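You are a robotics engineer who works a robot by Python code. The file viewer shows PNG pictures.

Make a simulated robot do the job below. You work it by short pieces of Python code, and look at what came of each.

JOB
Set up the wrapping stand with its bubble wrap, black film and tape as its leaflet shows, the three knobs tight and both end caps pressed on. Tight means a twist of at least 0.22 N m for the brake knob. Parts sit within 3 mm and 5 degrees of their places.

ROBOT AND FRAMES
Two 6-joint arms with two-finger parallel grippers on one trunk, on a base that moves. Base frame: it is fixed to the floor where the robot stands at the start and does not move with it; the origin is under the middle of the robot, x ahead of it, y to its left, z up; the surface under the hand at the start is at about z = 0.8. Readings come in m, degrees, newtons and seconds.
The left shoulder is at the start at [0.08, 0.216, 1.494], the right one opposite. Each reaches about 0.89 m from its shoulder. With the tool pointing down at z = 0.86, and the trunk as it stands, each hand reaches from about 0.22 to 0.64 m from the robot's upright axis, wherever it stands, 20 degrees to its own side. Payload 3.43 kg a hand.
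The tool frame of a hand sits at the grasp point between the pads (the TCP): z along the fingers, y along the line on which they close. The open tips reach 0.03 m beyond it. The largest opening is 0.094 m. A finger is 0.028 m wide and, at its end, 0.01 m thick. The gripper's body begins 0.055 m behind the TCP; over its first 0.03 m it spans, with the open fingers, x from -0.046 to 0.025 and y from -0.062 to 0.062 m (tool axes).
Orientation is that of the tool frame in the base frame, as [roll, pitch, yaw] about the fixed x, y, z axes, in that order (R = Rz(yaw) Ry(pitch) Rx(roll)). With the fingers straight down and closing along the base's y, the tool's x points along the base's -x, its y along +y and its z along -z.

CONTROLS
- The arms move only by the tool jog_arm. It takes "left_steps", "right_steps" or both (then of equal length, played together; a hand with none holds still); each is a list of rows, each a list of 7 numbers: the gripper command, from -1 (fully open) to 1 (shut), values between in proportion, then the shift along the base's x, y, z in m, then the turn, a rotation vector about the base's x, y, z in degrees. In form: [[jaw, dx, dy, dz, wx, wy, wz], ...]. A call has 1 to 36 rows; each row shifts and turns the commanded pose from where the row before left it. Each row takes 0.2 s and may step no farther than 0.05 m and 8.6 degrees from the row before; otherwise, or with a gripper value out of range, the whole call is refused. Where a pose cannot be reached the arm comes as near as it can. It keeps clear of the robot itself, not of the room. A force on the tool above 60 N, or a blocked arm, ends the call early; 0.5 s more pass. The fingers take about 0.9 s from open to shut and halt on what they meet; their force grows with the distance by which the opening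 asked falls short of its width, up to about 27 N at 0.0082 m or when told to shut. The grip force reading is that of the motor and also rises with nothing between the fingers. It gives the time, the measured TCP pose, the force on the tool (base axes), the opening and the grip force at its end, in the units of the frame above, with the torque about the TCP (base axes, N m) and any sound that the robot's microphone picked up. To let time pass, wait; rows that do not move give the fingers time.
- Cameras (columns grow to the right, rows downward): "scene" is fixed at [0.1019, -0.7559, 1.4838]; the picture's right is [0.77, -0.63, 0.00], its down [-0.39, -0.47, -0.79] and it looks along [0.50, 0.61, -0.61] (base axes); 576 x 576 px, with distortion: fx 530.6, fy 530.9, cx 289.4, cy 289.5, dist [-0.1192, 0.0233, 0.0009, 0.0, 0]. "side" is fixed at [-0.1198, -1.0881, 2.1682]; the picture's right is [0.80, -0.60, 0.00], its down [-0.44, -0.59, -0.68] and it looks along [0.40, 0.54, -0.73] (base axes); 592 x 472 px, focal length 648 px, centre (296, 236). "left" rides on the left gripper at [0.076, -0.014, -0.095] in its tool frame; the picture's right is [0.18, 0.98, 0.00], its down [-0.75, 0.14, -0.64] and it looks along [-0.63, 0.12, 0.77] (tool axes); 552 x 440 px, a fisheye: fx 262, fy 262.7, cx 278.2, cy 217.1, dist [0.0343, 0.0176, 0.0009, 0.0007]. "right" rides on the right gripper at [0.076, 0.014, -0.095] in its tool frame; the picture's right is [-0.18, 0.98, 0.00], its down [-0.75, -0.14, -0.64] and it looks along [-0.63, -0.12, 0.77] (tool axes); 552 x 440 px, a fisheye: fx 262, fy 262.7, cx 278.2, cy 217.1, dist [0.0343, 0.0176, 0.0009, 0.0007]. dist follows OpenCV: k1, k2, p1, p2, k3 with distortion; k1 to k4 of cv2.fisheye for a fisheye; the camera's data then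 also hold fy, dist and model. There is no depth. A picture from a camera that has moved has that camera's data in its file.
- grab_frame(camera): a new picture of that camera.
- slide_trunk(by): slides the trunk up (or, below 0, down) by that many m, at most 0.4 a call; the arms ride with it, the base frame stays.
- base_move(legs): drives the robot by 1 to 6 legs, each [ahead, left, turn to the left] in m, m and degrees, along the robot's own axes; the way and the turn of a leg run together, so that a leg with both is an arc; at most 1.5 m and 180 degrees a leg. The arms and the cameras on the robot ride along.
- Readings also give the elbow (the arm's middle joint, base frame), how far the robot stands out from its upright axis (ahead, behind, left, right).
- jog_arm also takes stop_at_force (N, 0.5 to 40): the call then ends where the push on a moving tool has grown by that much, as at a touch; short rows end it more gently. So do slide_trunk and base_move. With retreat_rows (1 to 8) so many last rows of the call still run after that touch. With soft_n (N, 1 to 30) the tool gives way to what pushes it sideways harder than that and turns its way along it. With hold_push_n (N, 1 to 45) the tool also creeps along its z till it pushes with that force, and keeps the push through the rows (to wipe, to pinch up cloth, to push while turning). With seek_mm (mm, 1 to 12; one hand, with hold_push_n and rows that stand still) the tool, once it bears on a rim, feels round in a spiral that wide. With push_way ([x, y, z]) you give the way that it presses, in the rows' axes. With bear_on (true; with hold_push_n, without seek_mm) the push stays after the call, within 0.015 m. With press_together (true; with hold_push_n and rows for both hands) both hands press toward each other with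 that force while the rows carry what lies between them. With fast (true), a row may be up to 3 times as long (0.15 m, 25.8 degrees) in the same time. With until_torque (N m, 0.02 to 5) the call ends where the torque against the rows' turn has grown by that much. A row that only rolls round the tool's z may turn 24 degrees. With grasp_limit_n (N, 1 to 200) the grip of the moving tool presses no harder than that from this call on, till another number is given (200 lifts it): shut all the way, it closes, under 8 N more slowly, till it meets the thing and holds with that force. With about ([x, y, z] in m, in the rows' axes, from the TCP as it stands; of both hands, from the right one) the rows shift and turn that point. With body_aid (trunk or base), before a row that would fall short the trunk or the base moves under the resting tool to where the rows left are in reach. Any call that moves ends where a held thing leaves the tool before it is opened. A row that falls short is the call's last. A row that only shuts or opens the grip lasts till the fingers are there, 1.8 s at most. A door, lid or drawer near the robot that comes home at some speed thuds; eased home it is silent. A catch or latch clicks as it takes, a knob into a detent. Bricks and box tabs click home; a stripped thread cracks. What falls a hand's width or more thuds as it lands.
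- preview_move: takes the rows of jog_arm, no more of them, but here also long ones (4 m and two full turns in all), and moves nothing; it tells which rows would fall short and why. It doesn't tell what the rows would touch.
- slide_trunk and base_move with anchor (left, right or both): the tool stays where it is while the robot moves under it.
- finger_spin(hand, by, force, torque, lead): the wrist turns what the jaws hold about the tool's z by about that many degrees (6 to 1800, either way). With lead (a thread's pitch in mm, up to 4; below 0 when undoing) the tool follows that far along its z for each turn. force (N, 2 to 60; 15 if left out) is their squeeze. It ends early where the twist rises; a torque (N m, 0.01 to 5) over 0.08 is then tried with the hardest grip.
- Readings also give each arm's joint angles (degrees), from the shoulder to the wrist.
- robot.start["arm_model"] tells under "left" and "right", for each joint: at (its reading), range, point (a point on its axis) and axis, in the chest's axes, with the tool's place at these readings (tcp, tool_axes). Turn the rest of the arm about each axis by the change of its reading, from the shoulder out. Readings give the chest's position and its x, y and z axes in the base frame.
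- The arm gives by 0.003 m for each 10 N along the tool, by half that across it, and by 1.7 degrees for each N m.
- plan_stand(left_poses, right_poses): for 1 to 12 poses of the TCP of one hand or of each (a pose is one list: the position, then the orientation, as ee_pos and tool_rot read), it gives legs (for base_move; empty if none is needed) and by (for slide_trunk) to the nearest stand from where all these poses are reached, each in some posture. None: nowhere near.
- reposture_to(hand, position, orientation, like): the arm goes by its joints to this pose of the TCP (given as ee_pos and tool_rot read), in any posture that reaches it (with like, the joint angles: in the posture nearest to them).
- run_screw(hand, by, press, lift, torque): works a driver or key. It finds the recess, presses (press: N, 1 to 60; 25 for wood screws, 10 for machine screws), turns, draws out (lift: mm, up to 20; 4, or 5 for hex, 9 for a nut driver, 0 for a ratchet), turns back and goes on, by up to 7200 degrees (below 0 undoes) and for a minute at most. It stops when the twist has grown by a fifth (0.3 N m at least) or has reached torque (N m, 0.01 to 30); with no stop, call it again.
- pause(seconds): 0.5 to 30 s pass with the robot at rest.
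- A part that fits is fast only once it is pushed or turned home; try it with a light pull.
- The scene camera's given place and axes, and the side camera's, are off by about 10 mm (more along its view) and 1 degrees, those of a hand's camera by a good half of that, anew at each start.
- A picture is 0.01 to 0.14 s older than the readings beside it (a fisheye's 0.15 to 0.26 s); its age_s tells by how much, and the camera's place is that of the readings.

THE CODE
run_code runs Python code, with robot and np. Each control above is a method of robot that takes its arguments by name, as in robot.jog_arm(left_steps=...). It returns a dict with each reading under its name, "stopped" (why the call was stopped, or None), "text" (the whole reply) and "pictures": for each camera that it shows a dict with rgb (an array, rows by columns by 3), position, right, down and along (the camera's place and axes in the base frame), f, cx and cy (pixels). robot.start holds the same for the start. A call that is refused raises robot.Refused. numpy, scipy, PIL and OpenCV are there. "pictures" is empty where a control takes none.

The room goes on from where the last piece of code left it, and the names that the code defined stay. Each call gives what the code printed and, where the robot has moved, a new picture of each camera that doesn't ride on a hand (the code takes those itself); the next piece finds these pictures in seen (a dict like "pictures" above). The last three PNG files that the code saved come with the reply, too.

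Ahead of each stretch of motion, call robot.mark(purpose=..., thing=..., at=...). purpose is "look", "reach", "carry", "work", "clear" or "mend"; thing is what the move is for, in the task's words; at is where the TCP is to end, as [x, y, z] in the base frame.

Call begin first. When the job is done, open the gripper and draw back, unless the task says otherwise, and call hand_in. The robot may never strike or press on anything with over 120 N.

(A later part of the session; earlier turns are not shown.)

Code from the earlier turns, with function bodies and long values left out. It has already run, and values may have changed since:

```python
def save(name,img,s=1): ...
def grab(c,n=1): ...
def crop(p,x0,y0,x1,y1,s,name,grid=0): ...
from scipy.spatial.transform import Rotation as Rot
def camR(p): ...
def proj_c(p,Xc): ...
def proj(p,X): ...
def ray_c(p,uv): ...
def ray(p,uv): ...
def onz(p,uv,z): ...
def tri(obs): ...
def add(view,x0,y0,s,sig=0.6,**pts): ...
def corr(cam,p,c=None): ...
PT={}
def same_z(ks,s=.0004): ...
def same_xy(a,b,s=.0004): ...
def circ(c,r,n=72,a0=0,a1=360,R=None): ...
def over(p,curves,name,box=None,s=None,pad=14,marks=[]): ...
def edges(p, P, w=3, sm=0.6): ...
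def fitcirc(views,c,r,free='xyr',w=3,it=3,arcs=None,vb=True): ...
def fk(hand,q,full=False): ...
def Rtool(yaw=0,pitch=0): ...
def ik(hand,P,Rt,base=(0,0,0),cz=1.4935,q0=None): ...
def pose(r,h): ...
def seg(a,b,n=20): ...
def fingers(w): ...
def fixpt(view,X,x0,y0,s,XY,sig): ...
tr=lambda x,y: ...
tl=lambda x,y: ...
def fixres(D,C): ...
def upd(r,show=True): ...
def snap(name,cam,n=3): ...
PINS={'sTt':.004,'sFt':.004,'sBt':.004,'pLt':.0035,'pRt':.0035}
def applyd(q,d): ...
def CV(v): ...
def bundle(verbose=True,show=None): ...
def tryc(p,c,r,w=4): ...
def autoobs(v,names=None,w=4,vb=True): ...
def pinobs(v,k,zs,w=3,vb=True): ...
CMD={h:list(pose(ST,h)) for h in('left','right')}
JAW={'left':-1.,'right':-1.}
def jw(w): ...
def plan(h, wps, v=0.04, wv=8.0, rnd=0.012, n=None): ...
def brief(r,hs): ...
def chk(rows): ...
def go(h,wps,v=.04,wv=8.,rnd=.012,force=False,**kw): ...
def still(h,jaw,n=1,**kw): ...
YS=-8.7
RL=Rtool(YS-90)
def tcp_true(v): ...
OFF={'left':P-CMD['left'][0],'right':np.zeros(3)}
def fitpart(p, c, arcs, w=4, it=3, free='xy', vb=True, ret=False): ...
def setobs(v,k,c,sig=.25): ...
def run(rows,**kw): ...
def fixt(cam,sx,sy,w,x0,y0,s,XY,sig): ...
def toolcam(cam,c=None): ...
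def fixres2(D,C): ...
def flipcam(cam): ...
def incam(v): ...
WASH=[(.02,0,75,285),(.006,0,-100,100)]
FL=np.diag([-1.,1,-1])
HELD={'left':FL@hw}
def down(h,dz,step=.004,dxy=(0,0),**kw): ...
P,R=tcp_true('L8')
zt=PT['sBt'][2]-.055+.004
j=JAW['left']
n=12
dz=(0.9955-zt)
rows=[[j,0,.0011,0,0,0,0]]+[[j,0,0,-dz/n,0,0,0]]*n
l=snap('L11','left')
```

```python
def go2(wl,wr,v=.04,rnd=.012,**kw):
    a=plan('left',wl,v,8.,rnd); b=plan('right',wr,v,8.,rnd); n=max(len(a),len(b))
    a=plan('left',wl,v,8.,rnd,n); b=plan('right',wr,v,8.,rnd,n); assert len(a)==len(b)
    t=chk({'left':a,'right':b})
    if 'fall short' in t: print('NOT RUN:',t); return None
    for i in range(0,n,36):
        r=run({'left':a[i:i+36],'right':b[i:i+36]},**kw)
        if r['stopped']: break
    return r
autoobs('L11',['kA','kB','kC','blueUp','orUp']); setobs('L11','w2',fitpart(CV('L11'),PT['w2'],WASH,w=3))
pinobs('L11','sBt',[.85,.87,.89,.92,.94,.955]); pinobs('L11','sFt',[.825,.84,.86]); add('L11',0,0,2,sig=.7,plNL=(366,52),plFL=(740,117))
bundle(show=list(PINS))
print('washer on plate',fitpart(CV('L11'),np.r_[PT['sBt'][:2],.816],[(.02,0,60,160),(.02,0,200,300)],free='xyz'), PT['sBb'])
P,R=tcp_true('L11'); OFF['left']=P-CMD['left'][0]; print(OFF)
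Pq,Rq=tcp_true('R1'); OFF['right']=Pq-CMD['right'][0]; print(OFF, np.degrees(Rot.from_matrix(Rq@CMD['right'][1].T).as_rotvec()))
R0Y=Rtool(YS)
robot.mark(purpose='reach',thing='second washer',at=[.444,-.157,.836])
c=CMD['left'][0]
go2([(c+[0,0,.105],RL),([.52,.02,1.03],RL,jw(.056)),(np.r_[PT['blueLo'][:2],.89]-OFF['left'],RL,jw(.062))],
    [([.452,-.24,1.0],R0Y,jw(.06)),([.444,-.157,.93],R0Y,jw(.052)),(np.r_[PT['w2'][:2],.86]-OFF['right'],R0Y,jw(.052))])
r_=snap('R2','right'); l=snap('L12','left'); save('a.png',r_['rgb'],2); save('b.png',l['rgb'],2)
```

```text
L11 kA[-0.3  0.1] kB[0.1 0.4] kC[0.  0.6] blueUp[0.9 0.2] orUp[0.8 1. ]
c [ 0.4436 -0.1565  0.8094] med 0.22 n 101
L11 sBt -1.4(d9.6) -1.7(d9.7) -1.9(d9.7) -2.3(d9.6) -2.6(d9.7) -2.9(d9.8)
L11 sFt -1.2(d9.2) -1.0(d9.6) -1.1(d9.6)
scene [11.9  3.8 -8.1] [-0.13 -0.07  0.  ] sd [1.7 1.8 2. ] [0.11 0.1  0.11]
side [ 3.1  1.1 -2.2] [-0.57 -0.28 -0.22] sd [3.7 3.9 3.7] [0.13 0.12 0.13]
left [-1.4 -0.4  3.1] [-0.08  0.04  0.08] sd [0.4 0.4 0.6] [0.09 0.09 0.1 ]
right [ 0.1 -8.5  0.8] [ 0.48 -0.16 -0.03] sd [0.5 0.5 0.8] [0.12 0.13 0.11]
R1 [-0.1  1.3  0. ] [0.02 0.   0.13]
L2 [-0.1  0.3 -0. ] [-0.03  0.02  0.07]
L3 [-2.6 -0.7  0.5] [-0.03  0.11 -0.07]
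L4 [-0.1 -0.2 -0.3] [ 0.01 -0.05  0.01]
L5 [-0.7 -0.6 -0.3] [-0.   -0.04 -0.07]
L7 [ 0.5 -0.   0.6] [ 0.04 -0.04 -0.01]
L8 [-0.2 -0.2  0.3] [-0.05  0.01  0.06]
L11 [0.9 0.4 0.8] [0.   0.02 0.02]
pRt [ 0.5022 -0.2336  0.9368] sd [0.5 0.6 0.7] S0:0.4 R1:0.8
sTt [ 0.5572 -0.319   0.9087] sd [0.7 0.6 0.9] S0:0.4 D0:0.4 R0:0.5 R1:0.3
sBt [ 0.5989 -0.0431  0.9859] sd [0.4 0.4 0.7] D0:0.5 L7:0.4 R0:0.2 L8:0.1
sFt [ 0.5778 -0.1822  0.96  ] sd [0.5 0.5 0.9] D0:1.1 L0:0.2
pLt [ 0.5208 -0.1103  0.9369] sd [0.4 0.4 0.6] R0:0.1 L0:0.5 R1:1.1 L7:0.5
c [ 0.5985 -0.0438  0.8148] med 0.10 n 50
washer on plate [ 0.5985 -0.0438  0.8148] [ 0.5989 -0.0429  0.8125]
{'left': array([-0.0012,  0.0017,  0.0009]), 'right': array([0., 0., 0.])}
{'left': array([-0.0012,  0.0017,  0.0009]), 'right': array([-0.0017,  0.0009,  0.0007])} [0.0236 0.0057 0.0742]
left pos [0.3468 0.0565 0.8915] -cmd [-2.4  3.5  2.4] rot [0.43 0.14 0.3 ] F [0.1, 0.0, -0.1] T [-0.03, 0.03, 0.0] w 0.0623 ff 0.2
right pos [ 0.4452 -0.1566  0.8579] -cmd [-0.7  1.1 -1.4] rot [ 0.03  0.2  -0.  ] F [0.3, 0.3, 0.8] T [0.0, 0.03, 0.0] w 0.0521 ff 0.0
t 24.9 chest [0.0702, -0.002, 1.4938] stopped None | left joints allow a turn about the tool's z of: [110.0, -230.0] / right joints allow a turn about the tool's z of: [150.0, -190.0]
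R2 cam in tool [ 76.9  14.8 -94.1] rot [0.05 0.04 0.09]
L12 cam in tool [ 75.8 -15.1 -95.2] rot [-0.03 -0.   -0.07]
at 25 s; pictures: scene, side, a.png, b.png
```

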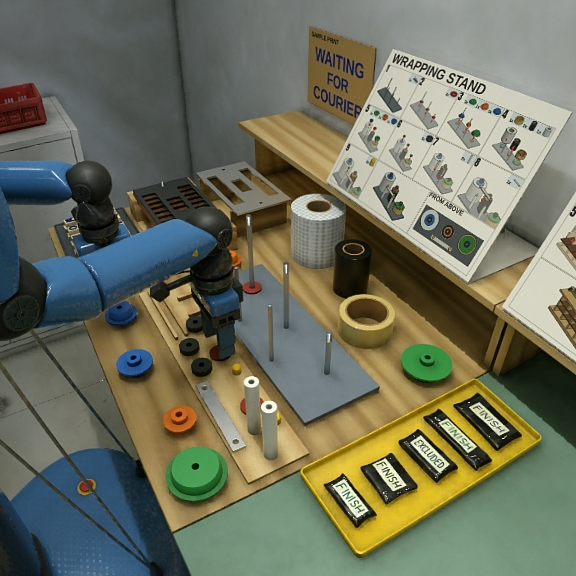

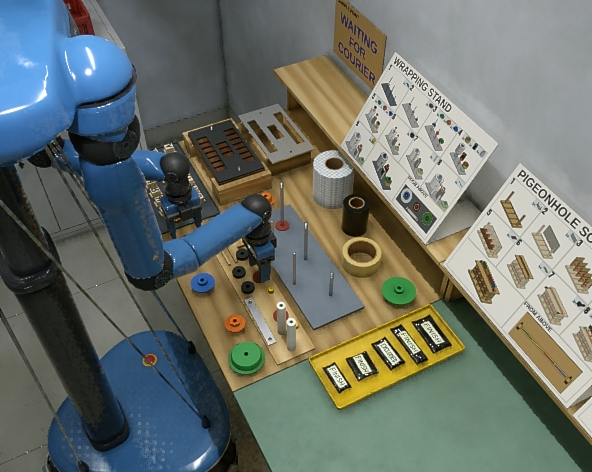

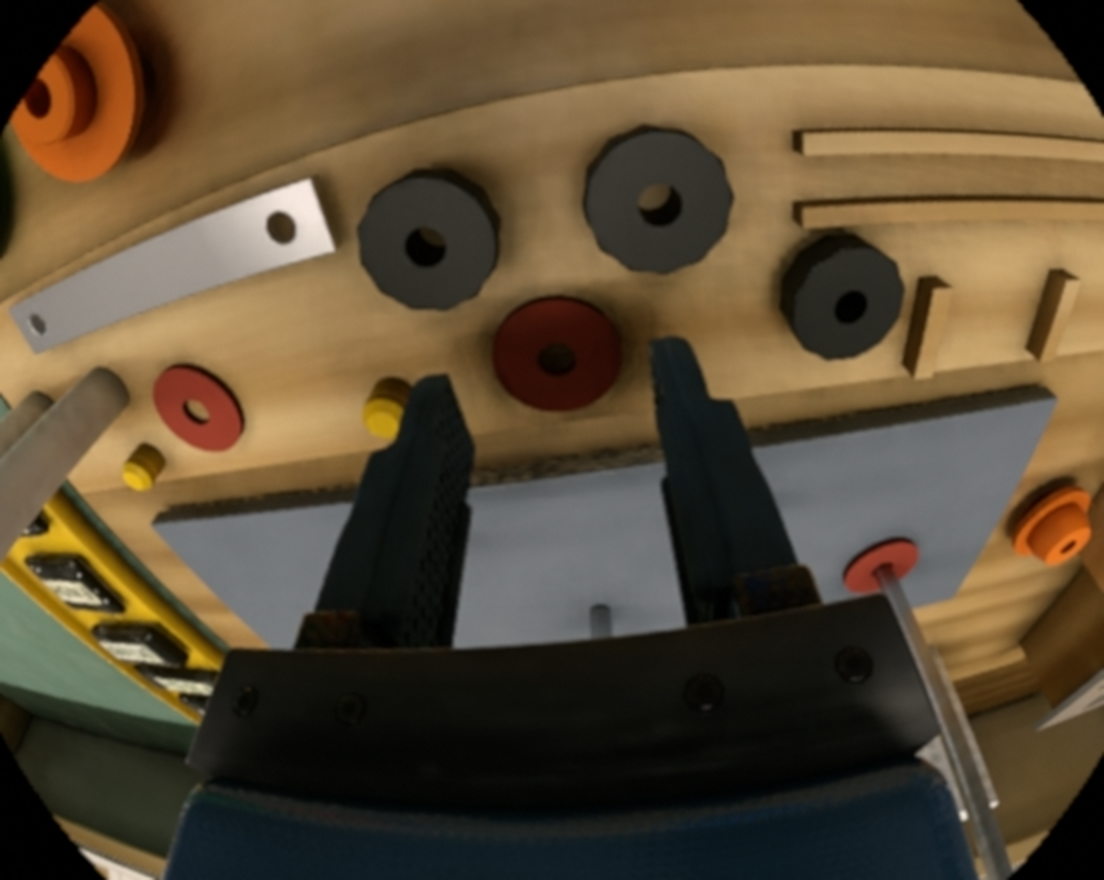

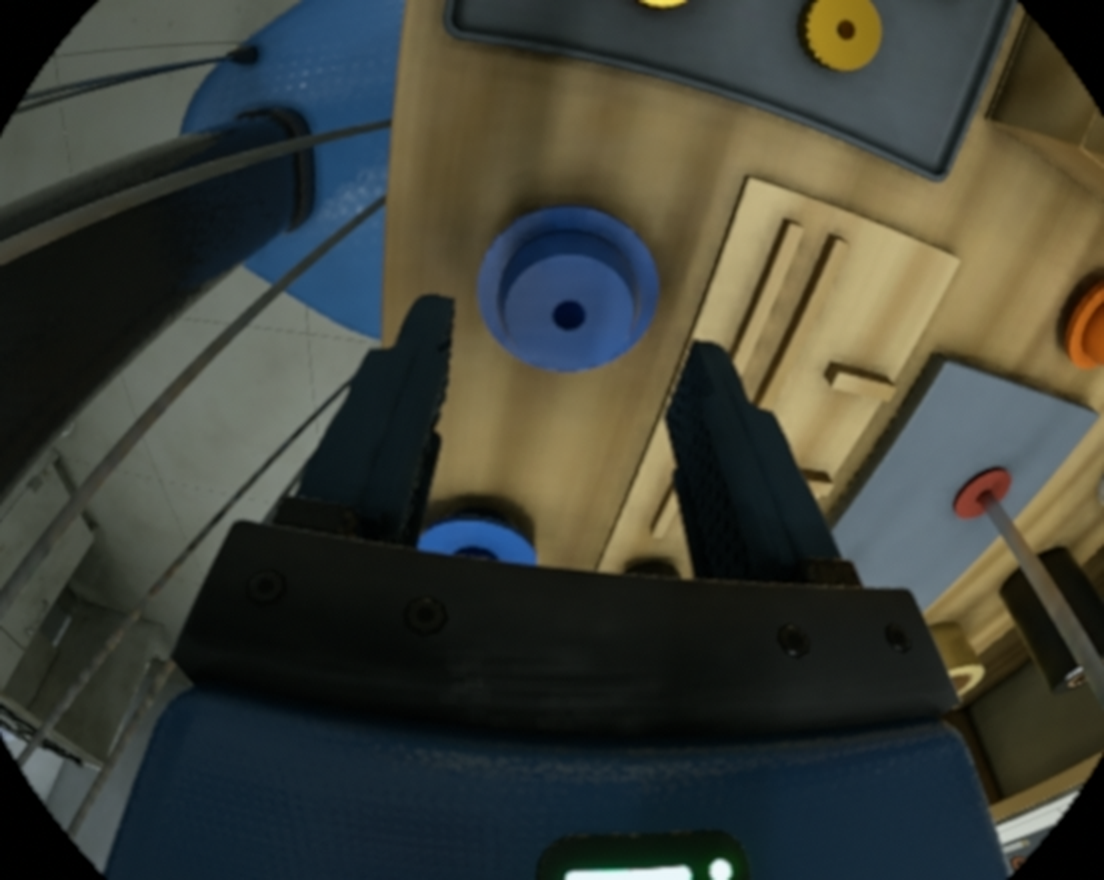

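```python
s2=snap('S2','scene',5); d2=snap('D2','side',5)
autoobs('R2',['kA','kB','kC','barL','barR','orUp','orLo'],w=5)
for k in('w2','w3'): setobs('R2',k,fitpart(CV('R2'),PT[k],WASH,w=4))
add('R2',0,0,2,sig=.8,plNL=(1057,398),plNR=(153,522),cap2=(139,476),cap1=(386,419),sFb=(600,609))
pinobs('R2','sBt',[.83,.86,.89])
autoobs('L12',['blueLo'],w=5); add('L12',0,0,2,sig=.7,trNL=(748,177),trFL=(959,261),plNL=(944,361),plFL=(1097,412)); pinobs('L12','sBt',[.83,.86,.89,.92])
for k,zs in [('sBt',[.83,.86,.89,.92,.95]),('sFt',[.83,.86,.89,.92]),('sTt',[.83,.85,.87])]: pinobs('S2',k,zs,2); pinobs('D2',k,zs,2)
fixt('right',1,1,.0521,0,0,2,(652,341),1.2); fixt('right',1,-1,.0521,0,0,2,(447,375),1.2)
bundle(show=list(PINS)+['w2','w3','cap1','cap2','kA','kB','kC','blueLo'])
for v,h in(('R2','right'),('L12','left')):
    P,R=tcp_true(v); OFF[h]=P-CMD[h][0]; print(h,P,OFF[h],np.degrees(Rot.from_matrix(R@CMD[h][1].T).as_rotvec()))
over(CV('S2'),[circ(PT[k],PINS[k]) for k in PINS],'a.png',pad=10)
P,R=tcp_true('R2'); over(CV('R2'),[P+c@R.T for c in fingers(.0521+.002)]+[circ(PT['w2'],.02)],'b.png')
```

```text
R2 kA[-1.1 -0.2] kB[-0.8  0.1] kC[-0.6  0.5] barL[-0.5  1.1] barR[-0.2  2.5] orLo[-2.9 -1.8]
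c [ 0.4436 -0.1565  0.8095] med 0.29 n 102
c [ 0.4157 -0.2918  0.8094] med 0.19 n 99
R2 sBt 1.0(d8.3) - -
L12 blueLo[ 0.7 -0.8]
L12 sBt 0.4(d9.7) 0.5(d9.6) - -
S2 sBt -0.2(d9.9) -0.2(d9.9) -0.2(d9.2) -0.2(d9.2) -0.2(d10.0)
D2 sBt -0.1(d9.7) -0.1(d9.8) -0.5(d8.1) -0.3(d10.1) -0.2(d9.2)
S2 sFt 0.1(d9.6) 0.0(d9.8) 0.0(d9.8) 0.1(d10.3)
D2 sFt -0.1(d9.5) -0.1(d9.9) -0.1(d10.1) -0.0(d10.2)
S2 sTt 0.2(d9.7) 0.0(d9.7) 0.1(d8.6)
D2 sTt -0.1(d10.1) 0.1(d10.0) -0.1(d8.6)
scene [12.   4.  -8.5] [-0.12 -0.07  0.02] sd [1.6 1.7 1.8] [0.1  0.09 0.1 ]
side [ 3.1  1.2 -3.1] [-0.57 -0.28 -0.22] sd [3.6 3.9 3.5] [0.13 0.12 0.12]
left [-1.5 -0.5  3. ] [-0.1   0.05  0.08] sd [0.3 0.4 0.6] [0.09 0.08 0.09]
right [-0.1 -8.4  0.7] [ 0.48 -0.18 -0.02] sd [0.4 0.4 0.7] [0.11 0.11 0.1 ]
L3 [-2.6 -0.9  0.5] [-0.03  0.13 -0.05]
L4 [-0.1 -0.4 -0.3] [ 0.   -0.03  0.03]
L5 [-0.7 -0.8 -0.4] [-0.01 -0.02 -0.05]
L7 [0.5 0.  0.6] [ 0.04 -0.04 -0.01]
L8 [-0.2 -0.1  0.3] [-0.06  0.02  0.06]
L11 [1.  0.4 0.9] [-0.    0.02  0.02]
R2 [ 0.3 -0.1  0.8] [-0.01 -0.02 -0.02]
L12 [-0.5  0.7  0.4] [ 0.02 -0.07 -0.13]
cap1 [ 0.4406 -0.2141  0.8184] sd [0.6 0.6 0.8] S0:0.8 D0:0.2 R0:0.4 R1:1.3 L7:0.1 R2:0.6
pRt [ 0.5023 -0.2336  0.9366] sd [0.5 0.5 0.7] S0:0.3 R1:0.8
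sTt [ 0.5573 -0.3191  0.9084] sd [0.6 0.6 0.9] S0:0.4 D0:0.4 R0:0.5 R1:0.3
kC [ 0.3945 -0.1739  0.823 ] sd [0.5 0.5 0.5] D0:0.1 R0:0.4 S0:0.1 R1:0.1 L8:0.1 L11:0.0 R2:0.0
sBt [ 0.5989 -0.043   0.9859] sd [0.4 0.4 0.7] D0:0.6 L7:0.4 R0:0.2 L8:0.1
sFt [ 0.5778 -0.1823  0.9598] sd [0.4 0.5 0.9] D0:1.1 L0:0.2
pLt [ 0.5208 -0.1103  0.9368] sd [0.4 0.4 0.6] R0:0.1 L0:0.6 R1:1.1 L7:0.5
kA [ 0.4456 -0.0699  0.8229] sd [0.4 0.4 0.5] S0:0.2 D0:0.0 R0:0.0 R1:0.0 L7:0.1 L8:0.1 L11:0.0 R2:0.0
kB [ 0.4037 -0.1166  0.8229] sd [0.4 0.4 0.5] S0:0.1 D0:0.2 R0:0.1 R1:0.1 L7:0.0 L8:0.0 L11:0.1 R2:0.1
blueLo [0.3482 0.0546 0.8295] sd [0.5 0.5 0.6] S0:0.2 L2:0.1 L3:0.1 L4:0.1 L5:0.0 L7:0.1 L8:0.1 L12:0.2
cap2 [ 0.4274 -0.3422  0.8177] sd [0.9 1.1 1.2] R1:0.7 R2:0.6
w2 [ 0.4442 -0.157   0.8096] sd [0.4 0.4 0.5] S0:0.1 D0:0.1 R0:0.1 R1:0.1 L7:0.1 L8:0.2 L11:0.2 R2:0.2
w3 [ 0.4162 -0.2932  0.8095] sd [0.6 0.6 0.6] R0:0.1 R1:0.1 L7:0.1 L8:0.1 R2:0.0
right [ 0.4446 -0.1574  0.8589] [-0.0013  0.0003 -0.0004] [-0.0176  0.2198 -0.1159]
left [0.3472 0.0572 0.8913] [-0.002   0.0042  0.0022] [0.4339 0.0352 0.2392]
a.png box (223, 203, 342, 343) s 8
b.png box (178, 135, 370, 277) s 6
at 25 s; pictures: a.png, b.png
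```

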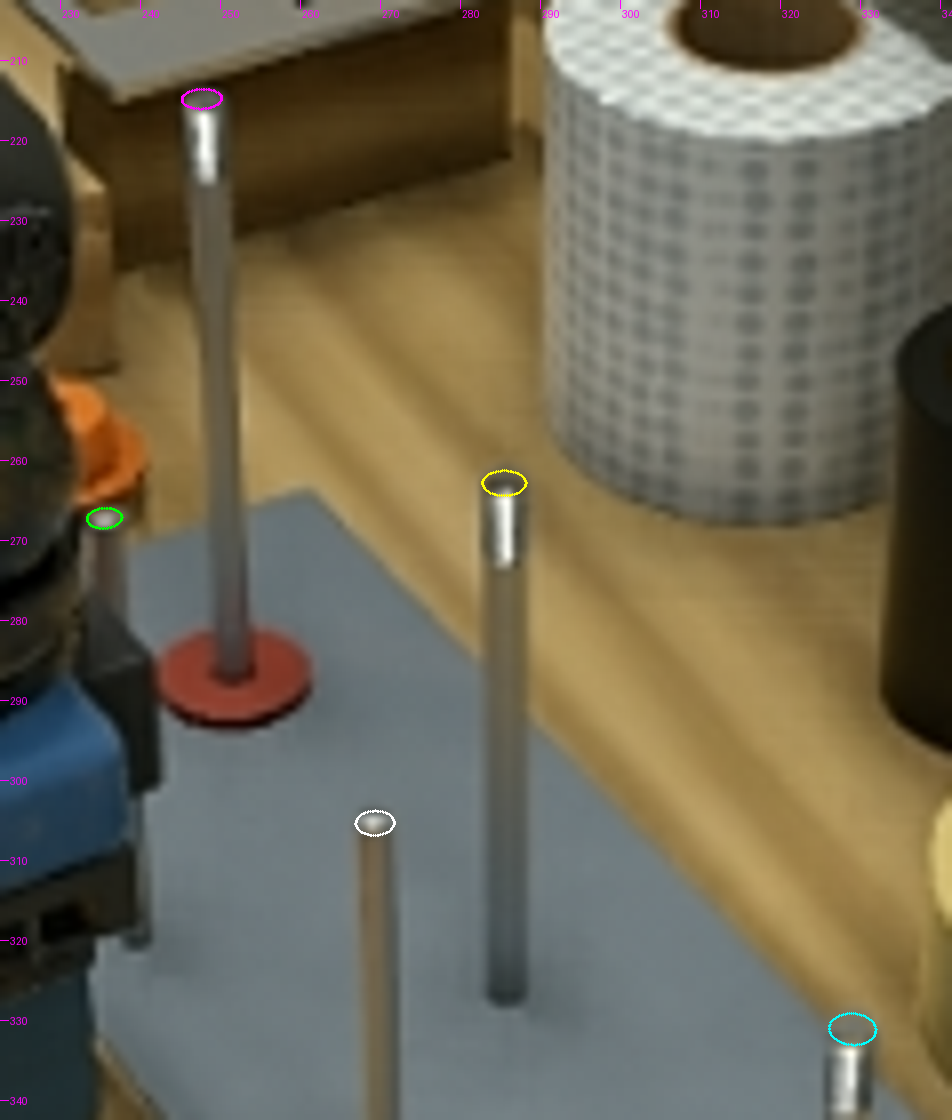

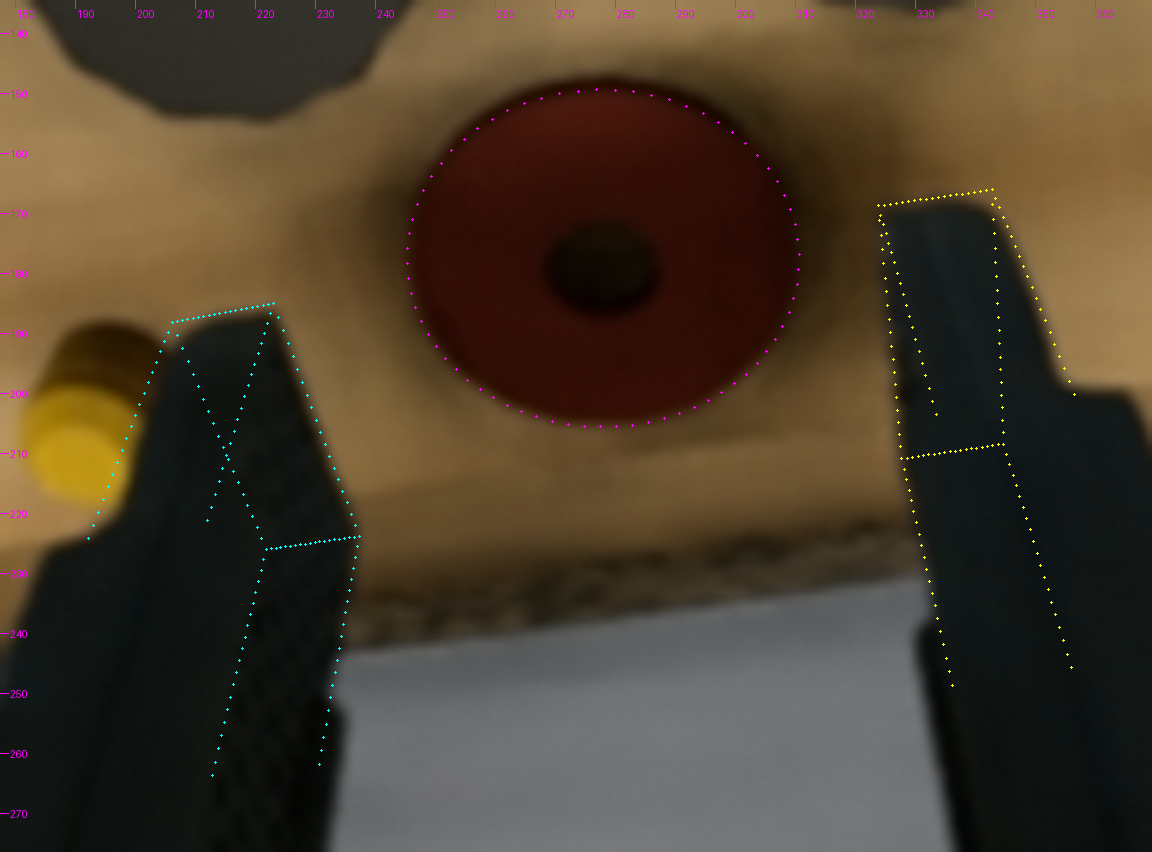

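```python
h='right'; j=JAW[h]; e=PT['w2']-P
rows=[[j,e[0],e[1],-.005,0,0,0],[j,0,0,-.005,0,0,0],[j,0,0,-.005,0,0,0],[j,0,0,-.004,0,0,0]]+[[j,0,0,-.0012,0,0,0]]*8
r=run({h:rows},stop_at_force=3)
if r['stopped']:
    r=run({h:[[j,0,0,.0003,0,0,0],[jw(.028),0,0,0,0,0,0],[jw(.028),0,0,0,0,0,0]]},grasp_limit_n=15)
r_=snap('R3','right'); crop(r_,190,120,380,270,7,'a.png',10)
autoobs('R3',['kA','kB','kC','barL','barR'],w=5); setobs('R3','w3',fitpart(CV('R3'),PT['w3'],WASH,w=4)); add('R3',0,0,1)
bundle(show=[]); P,R=tcp_true('R3'); print(P,P-CMD[h][0])
hw=fitpart(incam('R3'),[0,0,PT['w2'][2]-P[2]],[(.02,0,120,240),(.006,0,-100,100)])
```

```text
right pos [ 0.4459 -0.1564  0.8358] -cmd [ 0.4  0.9 -0.4] rot [ 0.03  0.2  -0.  ] F [1.3, 0.3, -0.5] T [0.01, 0.0, 0.01] w 0.0521 ff 0.1
t 27.6 chest [0.0701, -0.0017, 1.4938] stopped stopped in row 11 (right hand): the force on the tool changed by as much as was asked; the commanded pose now lies on the row's line, as far along as the tool got | right joints allow a turn about the tool's z of: [150.0, -190.0] / stopped in row 11 (right hand): the force on the tool changed by as much as was asked; the commanded pose now lies on the row's line, as far along as the tool got
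right pos [ 0.446  -0.1565  0.8362] -cmd [ 0.5  0.8 -0.3] rot [0.02 0.1  0.  ] F [-0.4, -0.5, 0.2] T [-0.03, 0.01, 0.02] w 0.039 ff 13.2
t 29.1 chest [0.0699, -0.0017, 1.4939] stopped None | right joints allow a turn about the tool's z of: [150.0, -190.0]
R3 cam in tool [ 78.2  13.9 -93.5] rot [-0.02  0.04  0.1 ]
R3 kA[-0.3 -0.3] kB[-0.3 -0.3] kC[-0.2 -0.2] barL[-0.2 -0.1]
c [ 0.416  -0.2934  0.8095] med 0.21 n 92
scene [12.   4.  -8.7] [-0.12 -0.07  0.02] sd [1.6 1.7 1.8] [0.1  0.09 0.1 ]
side [ 3.1  1.3 -3.3] [-0.57 -0.28 -0.22] sd [3.6 3.9 3.4] [0.13 0.12 0.12]
left [-1.5 -0.5  3. ] [-0.1   0.05  0.08] sd [0.3 0.4 0.6] [0.09 0.08 0.09]
right [-0.1 -8.4  0.7] [ 0.48 -0.18 -0.02] sd [0.4 0.4 0.6] [0.11 0.1  0.09]
L4 [-0.1 -0.4 -0.3] [ 0.   -0.03  0.03]
L5 [-0.7 -0.8 -0.4] [-0.01 -0.02 -0.05]
L7 [0.5 0.  0.6] [ 0.04 -0.04 -0.01]
L8 [-0.2 -0.1  0.3] [-0.06  0.02  0.06]
L11 [1.  0.4 0.9] [-0.    0.02  0.02]
R2 [ 0.3 -0.2  0.7] [-0.01 -0.02 -0.02]
L12 [-0.5  0.7  0.4] [ 0.02 -0.07 -0.13]
R3 [0.1 0.2 0.1] [ 0.02 -0.   -0.01]
[ 0.4439 -0.1576  0.8358] [-0.0016 -0.0003 -0.0006]
c [ 0.0005  0.0001 -0.0263] med 0.30 n 79
at 29 s; pictures: scene, side, a.png
```

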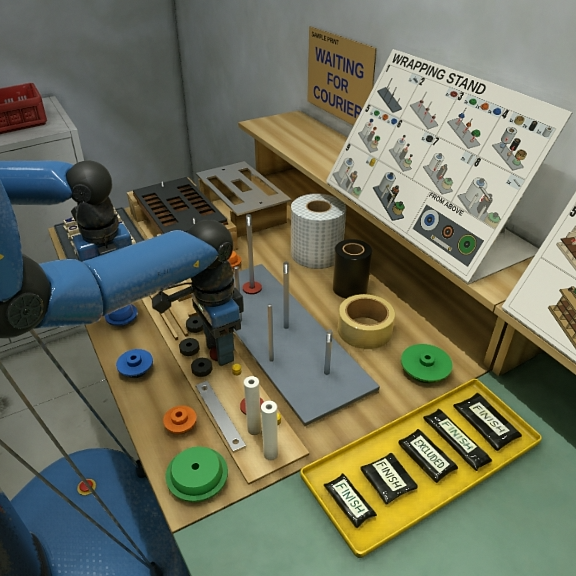

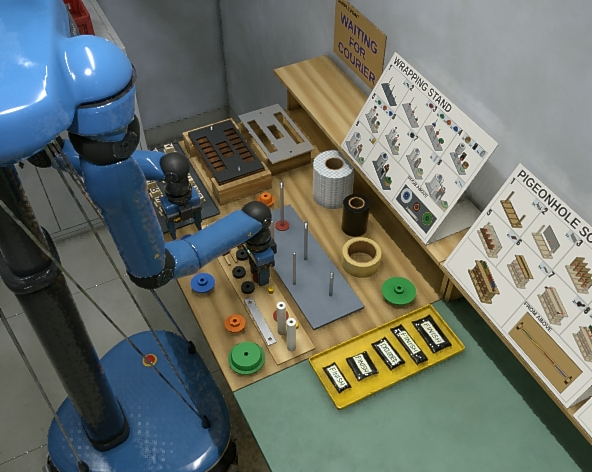

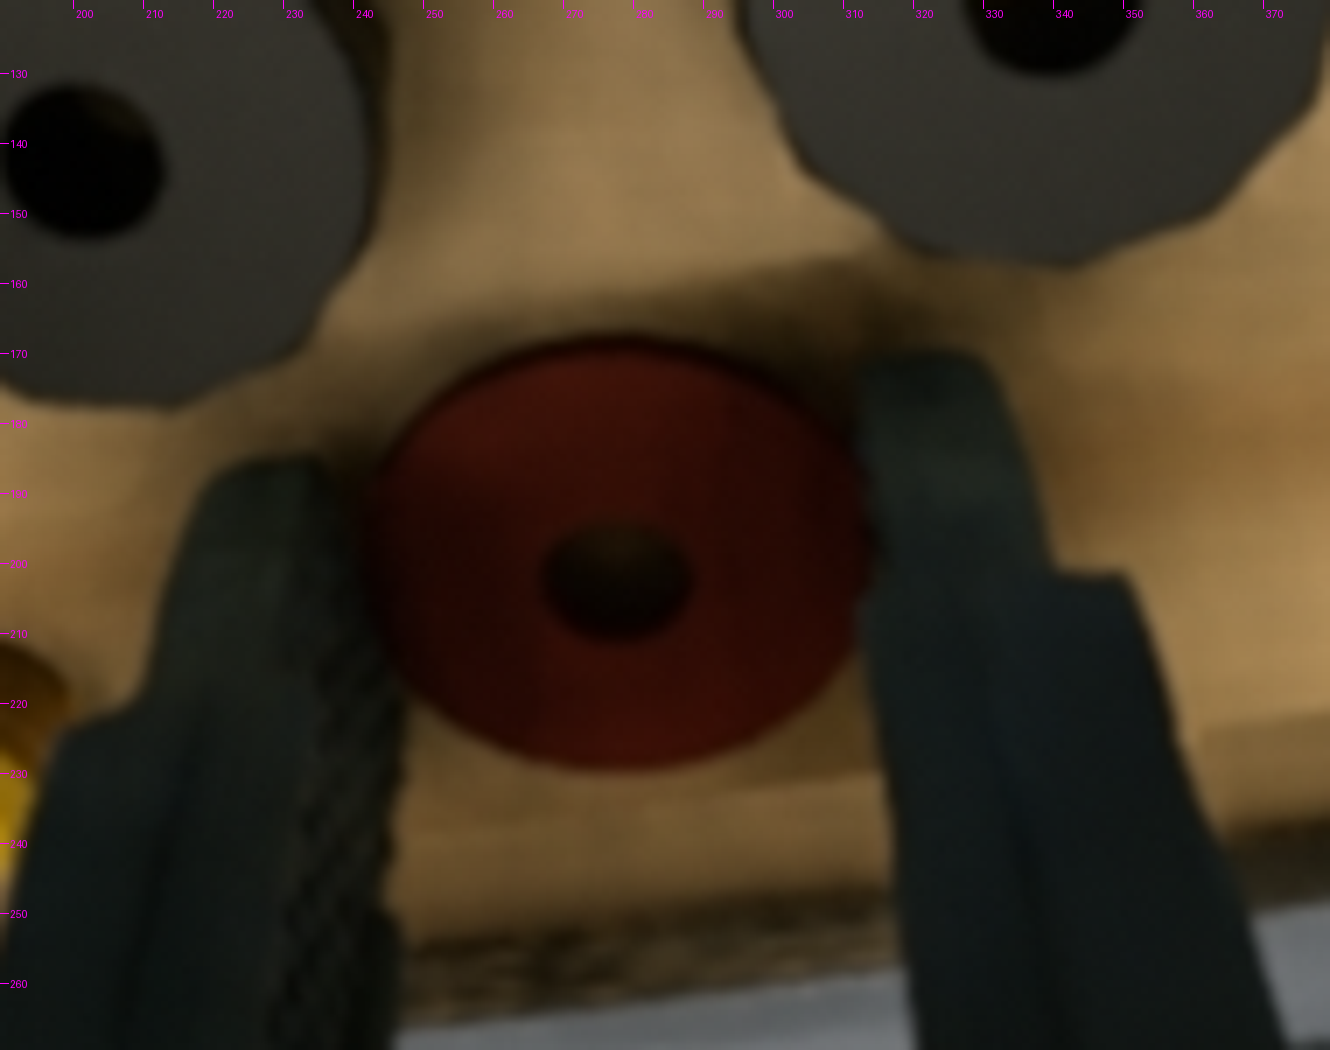

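```python
h='right'; OFF[h]=P-CMD[h][0]; HELD[h]=FL@hw
tgt=PT['sFt']+[0,0,.003+.008]-R0Y@HELD[h]
robot.mark(purpose='carry',thing='washer to the film spindle',at=[.578,-.182,.91])
c=CMD[h][0]
go(h,[(c+[0,0,.06],R0Y),([.49,-.165,.995],R0Y),(tgt-OFF[h],R0Y)],rnd=.015)
r_=snap('R4','right'); over(r_,[seg(PT[k[:2]+'b'],PT[k],30) for k in PINS],'a.png',box=(0,0,552,330),s=2)
```

```text
right pos [ 0.5769 -0.1829  0.9977] -cmd [-2.  -0.9  0. ] rot [ 0.08 -0.11  0.1 ] F [0.6, 0.4, -0.5] T [0.01, -0.01, -0.01] w 0.039 ff 12.5
t 31.4 chest [0.0697, -0.0017, 1.4938] stopped None | right joints allow a turn about the tool's z of: [150.0, -180.0]
R4 cam in tool [ 77.   15.5 -95. ] rot [0.05 0.08 0.1 ]
a.png box (0, 0, 552, 330) s 2
at 31 s; pictures: scene, side, a.png
```

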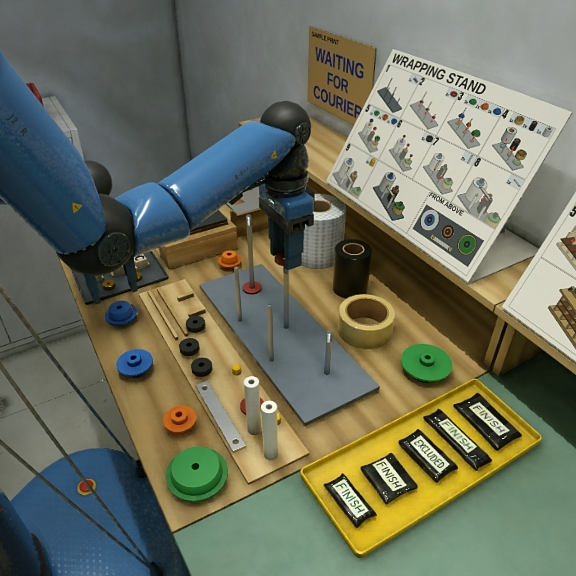

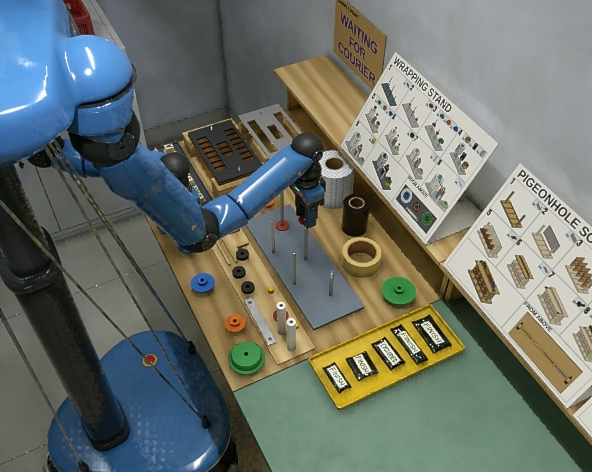

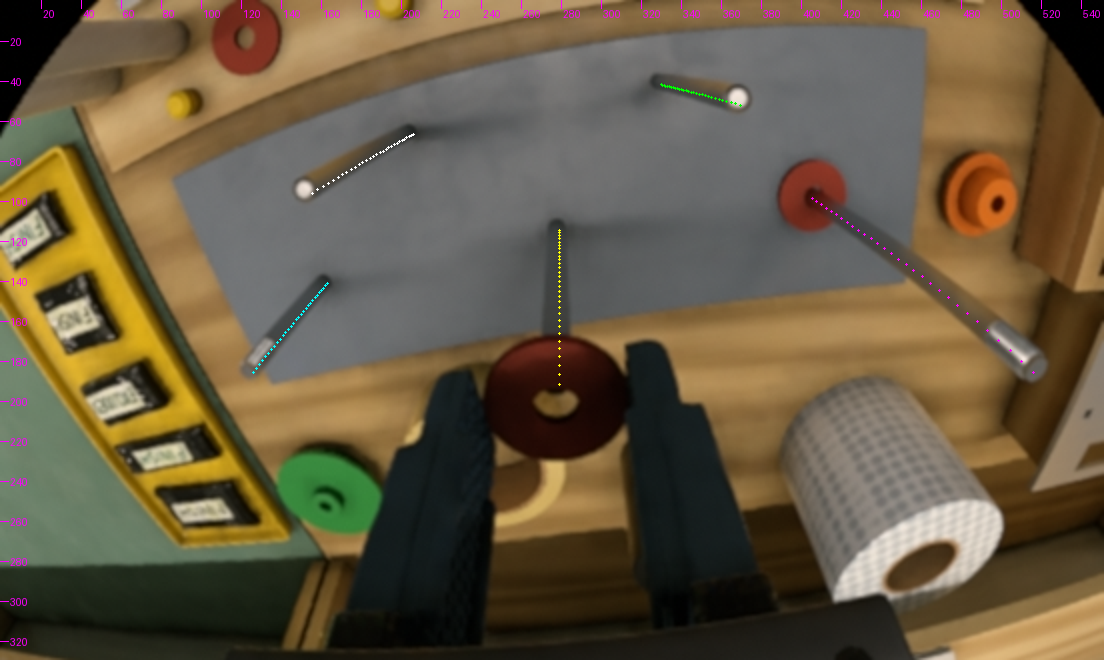

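```python
v='R4'
autoobs(v,['orLo','grUp','bub'],w=5); setobs(v,'w3',fitpart(CV(v),PT['w3'],WASH,w=4))
add(v,0,0,2,sig=.7,plNL=(925,29),plNR=(173,181),plFR=(270,383),plFL=(907,282),pLt=(738,97),pRt=(304,188),sBt=(1035,368),trFR=(113,171),cap2=(179,104),bub=(921,565))
def pins_all(v,w=4,vb=False):
    for k,zs in [('sBt',[.83,.86,.89,.92,.95]),('sFt',[.825,.85,.87,.89,.91]),('sTt',[.825,.85,.87]),('pLt',[.83,.86,.89,.91]),('pRt',[.83,.86,.89,.91])]: pinobs(v,k,zs,w,vb)
pins_all(v,4,True)
bundle(show=list(PINS)+['bub'])
P,R=tcp_true(v); print(P,P-CMD[h][0]); hw=fitpart(incam(v),hw,[(.02,0,120,240),(.006,0,-60,60)]); W=P+R@FL@hw; print('washer',W,'pin',PT['sFt'],PT['sFt']-W)
over(CV(v),[circ(PT['sFt'],.0047),circ(W,.006),circ(W,.02)],'a.png')
over(CV(v),[circ(PT['pLt'],.004)],'b.png'); over(CV(v),[circ(PT['pRt'],.004),circ(PT['sTt'],.0042)],'c.png')
```

```text
R4 orLo[-2.1  0.1] grUp[-1.2 -1.8] bub[2.9 0.2]
c [ 0.4139 -0.2942  0.8095] med 0.10 n 90
R4 sBt 0.9(d10.1) 1.1(d9.6) 1.4(d9.7) 1.5(d9.7) 1.8(d9.9)
R4 sFt -0.9(d10.4) -1.1(d9.7) -1.4(d9.9) -1.5(d9.7) -1.5(d10.1)
R4 sTt -2.0(d9.6) -2.1(d9.5) -2.3(d9.5)
R4 pLt 1.8(d8.3) 1.9(d8.0) 2.2(d8.0) 2.3(d8.0)
R4 pRt -2.4(d7.7) -2.7(d7.4) -2.9(d7.4) -3.0(d7.5)
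scene [11.9  4.1 -8.4] [-0.12 -0.07  0.03] sd [1.6 1.7 1.8] [0.1  0.09 0.1 ]
side [ 3.2  1.3 -2.7] [-0.58 -0.29 -0.2 ] sd [3.6 3.8 3.3] [0.13 0.12 0.11]
left [-1.5 -0.5  3.1] [-0.09  0.03  0.09] sd [0.3 0.4 0.6] [0.08 0.08 0.09]
right [ 0.  -8.4  0.9] [ 0.5 -0.2  0. ] sd [0.4 0.4 0.6] [0.09 0.09 0.09]
L5 [-0.7 -0.9 -0.3] [-0.01 -0.02 -0.06]
L7 [ 0.5 -0.   0.6] [ 0.03 -0.04 -0.  ]
L8 [-0.2 -0.2  0.3] [-0.07  0.02  0.07]
L11 [0.9 0.4 0.9] [-0.01  0.03  0.03]
R2 [ 0.1 -0.2  0.9] [-0.02 -0.03 -0.01]
L12 [-0.5  0.7  0.4] [ 0.02 -0.08 -0.14]
R3 [-0.1  0.2  0.3] [ 0.01  0.   -0.  ]
R4 [ 1.8  0.4 -0.7] [ 0.02 -0.01 -0.01]
pRt [ 0.502  -0.2338  0.9369] sd [0.5 0.5 0.6] S0:0.3 R1:0.8 R4:0.9
sTt [ 0.5569 -0.3192  0.9086] sd [0.6 0.5 0.8] S0:0.4 D0:0.4 R0:0.5 R1:0.2
bub [ 0.8046 -0.0156  0.9214] sd [2.6 1.9 1.8] S0:0.3 D0:0.1 R1:0.4 R4:0.1
sBt [ 0.5988 -0.0432  0.9858] sd [0.4 0.4 0.6] D0:0.5 L7:0.4 R0:0.2 L8:0.1 R4:0.1
sFt [ 0.5777 -0.1823  0.9598] sd [0.4 0.4 0.8] D0:1.2 L0:0.2
pLt [ 0.5207 -0.1105  0.9369] sd [0.4 0.4 0.6] R0:0.2 L0:0.6 R1:1.0 L7:0.5 R4:0.7
[ 0.5778 -0.1825  0.9981] [-0.0011 -0.0004  0.0004]
c [ 0.0001  0.0002 -0.0263] med 0.11 n 48
washer [ 0.5779 -0.1822  0.9718] pin [ 0.5777 -0.1823  0.9598] [-0.0002 -0.0001 -0.012 ]
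a.png box (226, 155, 328, 243) s 11
b.png box (347, 27, 389, 69) s 14
c.png box (105, 73, 172, 202) s 9
at 31 s; pictures: a.png, b.png, c.png
```

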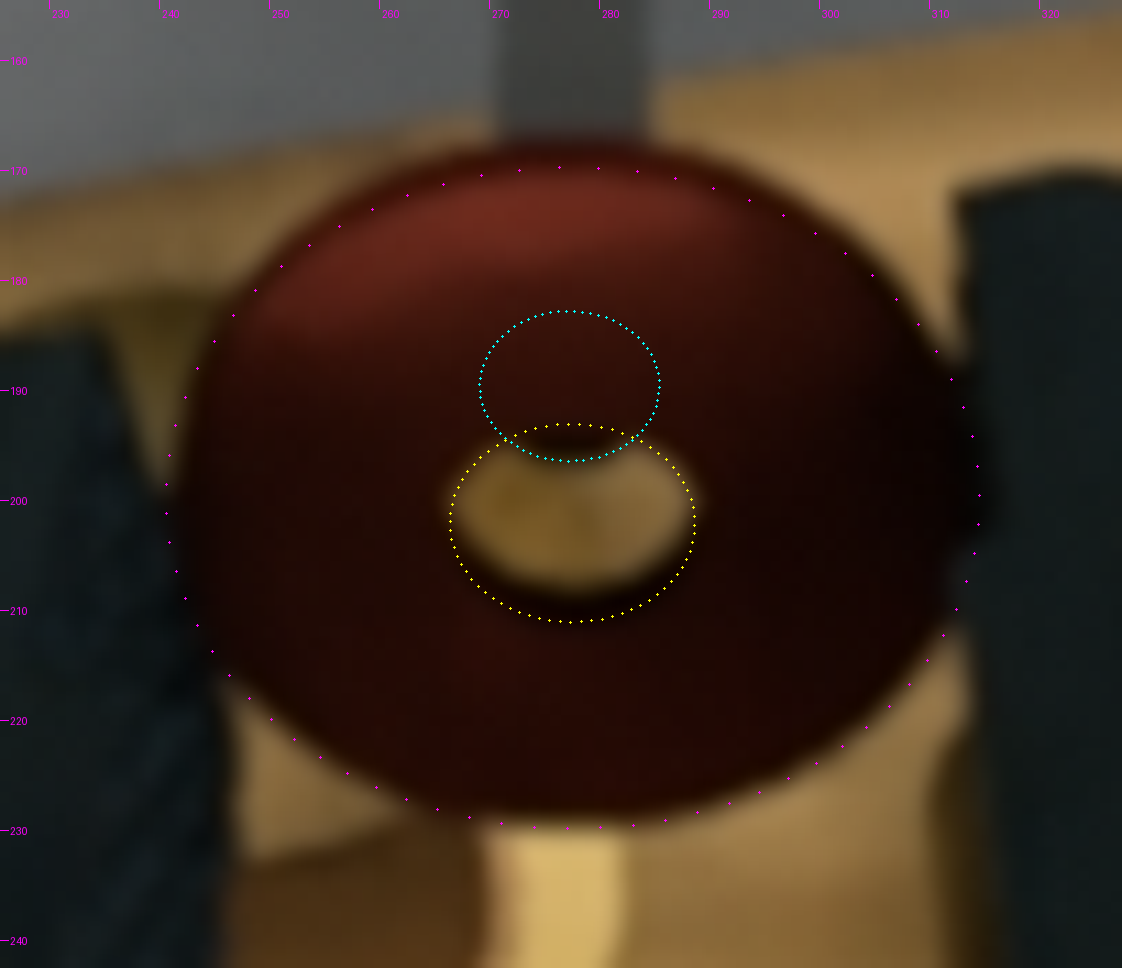

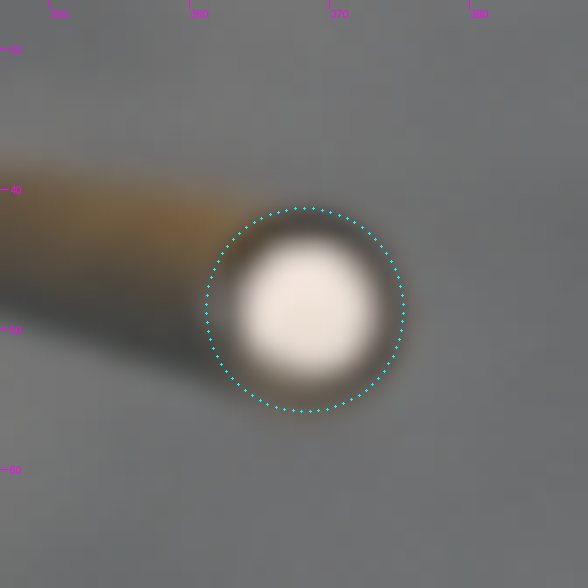

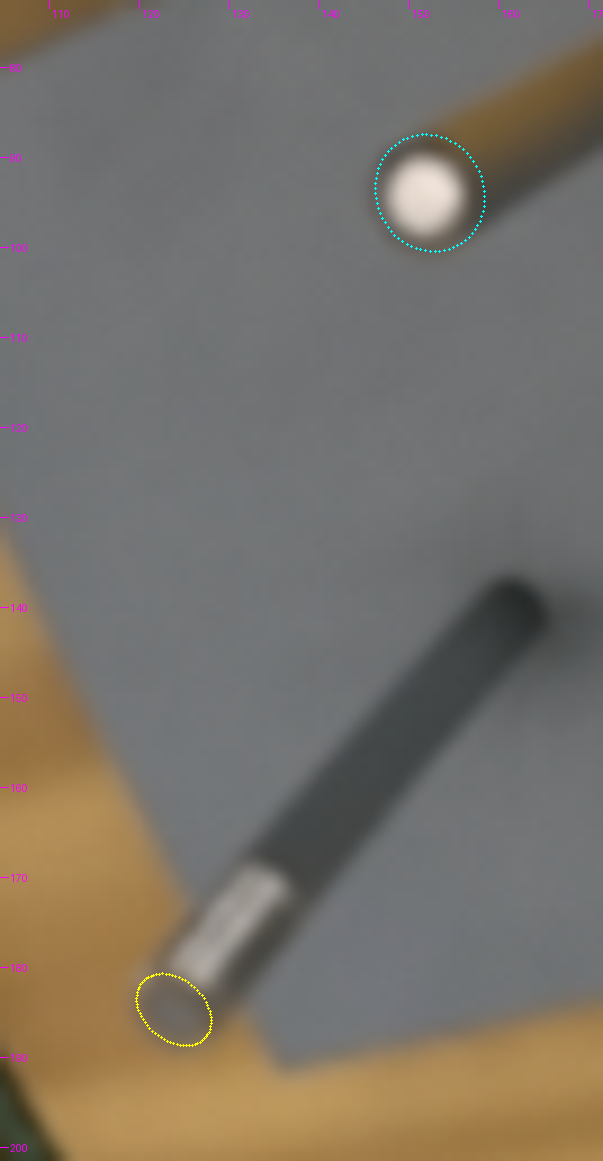

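```python
OFF[h]=P-CMD[h][0]; e=PT['sFt']-W
zt=PT['sFt'][2]-.055+.002
r=down(h,P[2]-zt,.005,dxy=e[:2],stop_at_force=5)
if not r['stopped']:
    robot.mark(purpose='clear',thing='washer',at=[.578,-.182,1.0])
    r=run({h:[[jw(.046),0,0,0,0,0,0],[jw(.048),0,0,0,0,0,0]]})
r_=snap('R5','right'); save('a.png',r_['rgb'],2)
```

```text
right pos [ 0.5767 -0.1823  0.9052] -cmd [-2.  -0.1 -1.2] rot [ 0.1  -0.02  0.1 ] F [1.0, 0.1, 0.6] T [-0.04, 0.03, -0.02] w 0.039 ff 12.4
t 35.5 chest [0.0701, -0.0016, 1.4939] stopped None | right joints allow a turn about the tool's z of: [150.0, -180.0]
right pos [ 0.5764 -0.1819  0.9052] -cmd [-2.3  0.3 -1.2] rot [ 0.08 -0.11  0.1 ] F [-0.8, -0.3, 0.9] T [0.02, 0.01, 0.05] w 0.051 ff 0.1
t 37.0 chest [0.0698, -0.0017, 1.4938] stopped None | right joints allow a turn about the tool's z of: [150.0, -180.0]
R5 cam in tool [ 75.3  14.6 -95.4] rot [ 0.   -0.02  0.08]
at 37 s; pictures: scene, side, a.png
```

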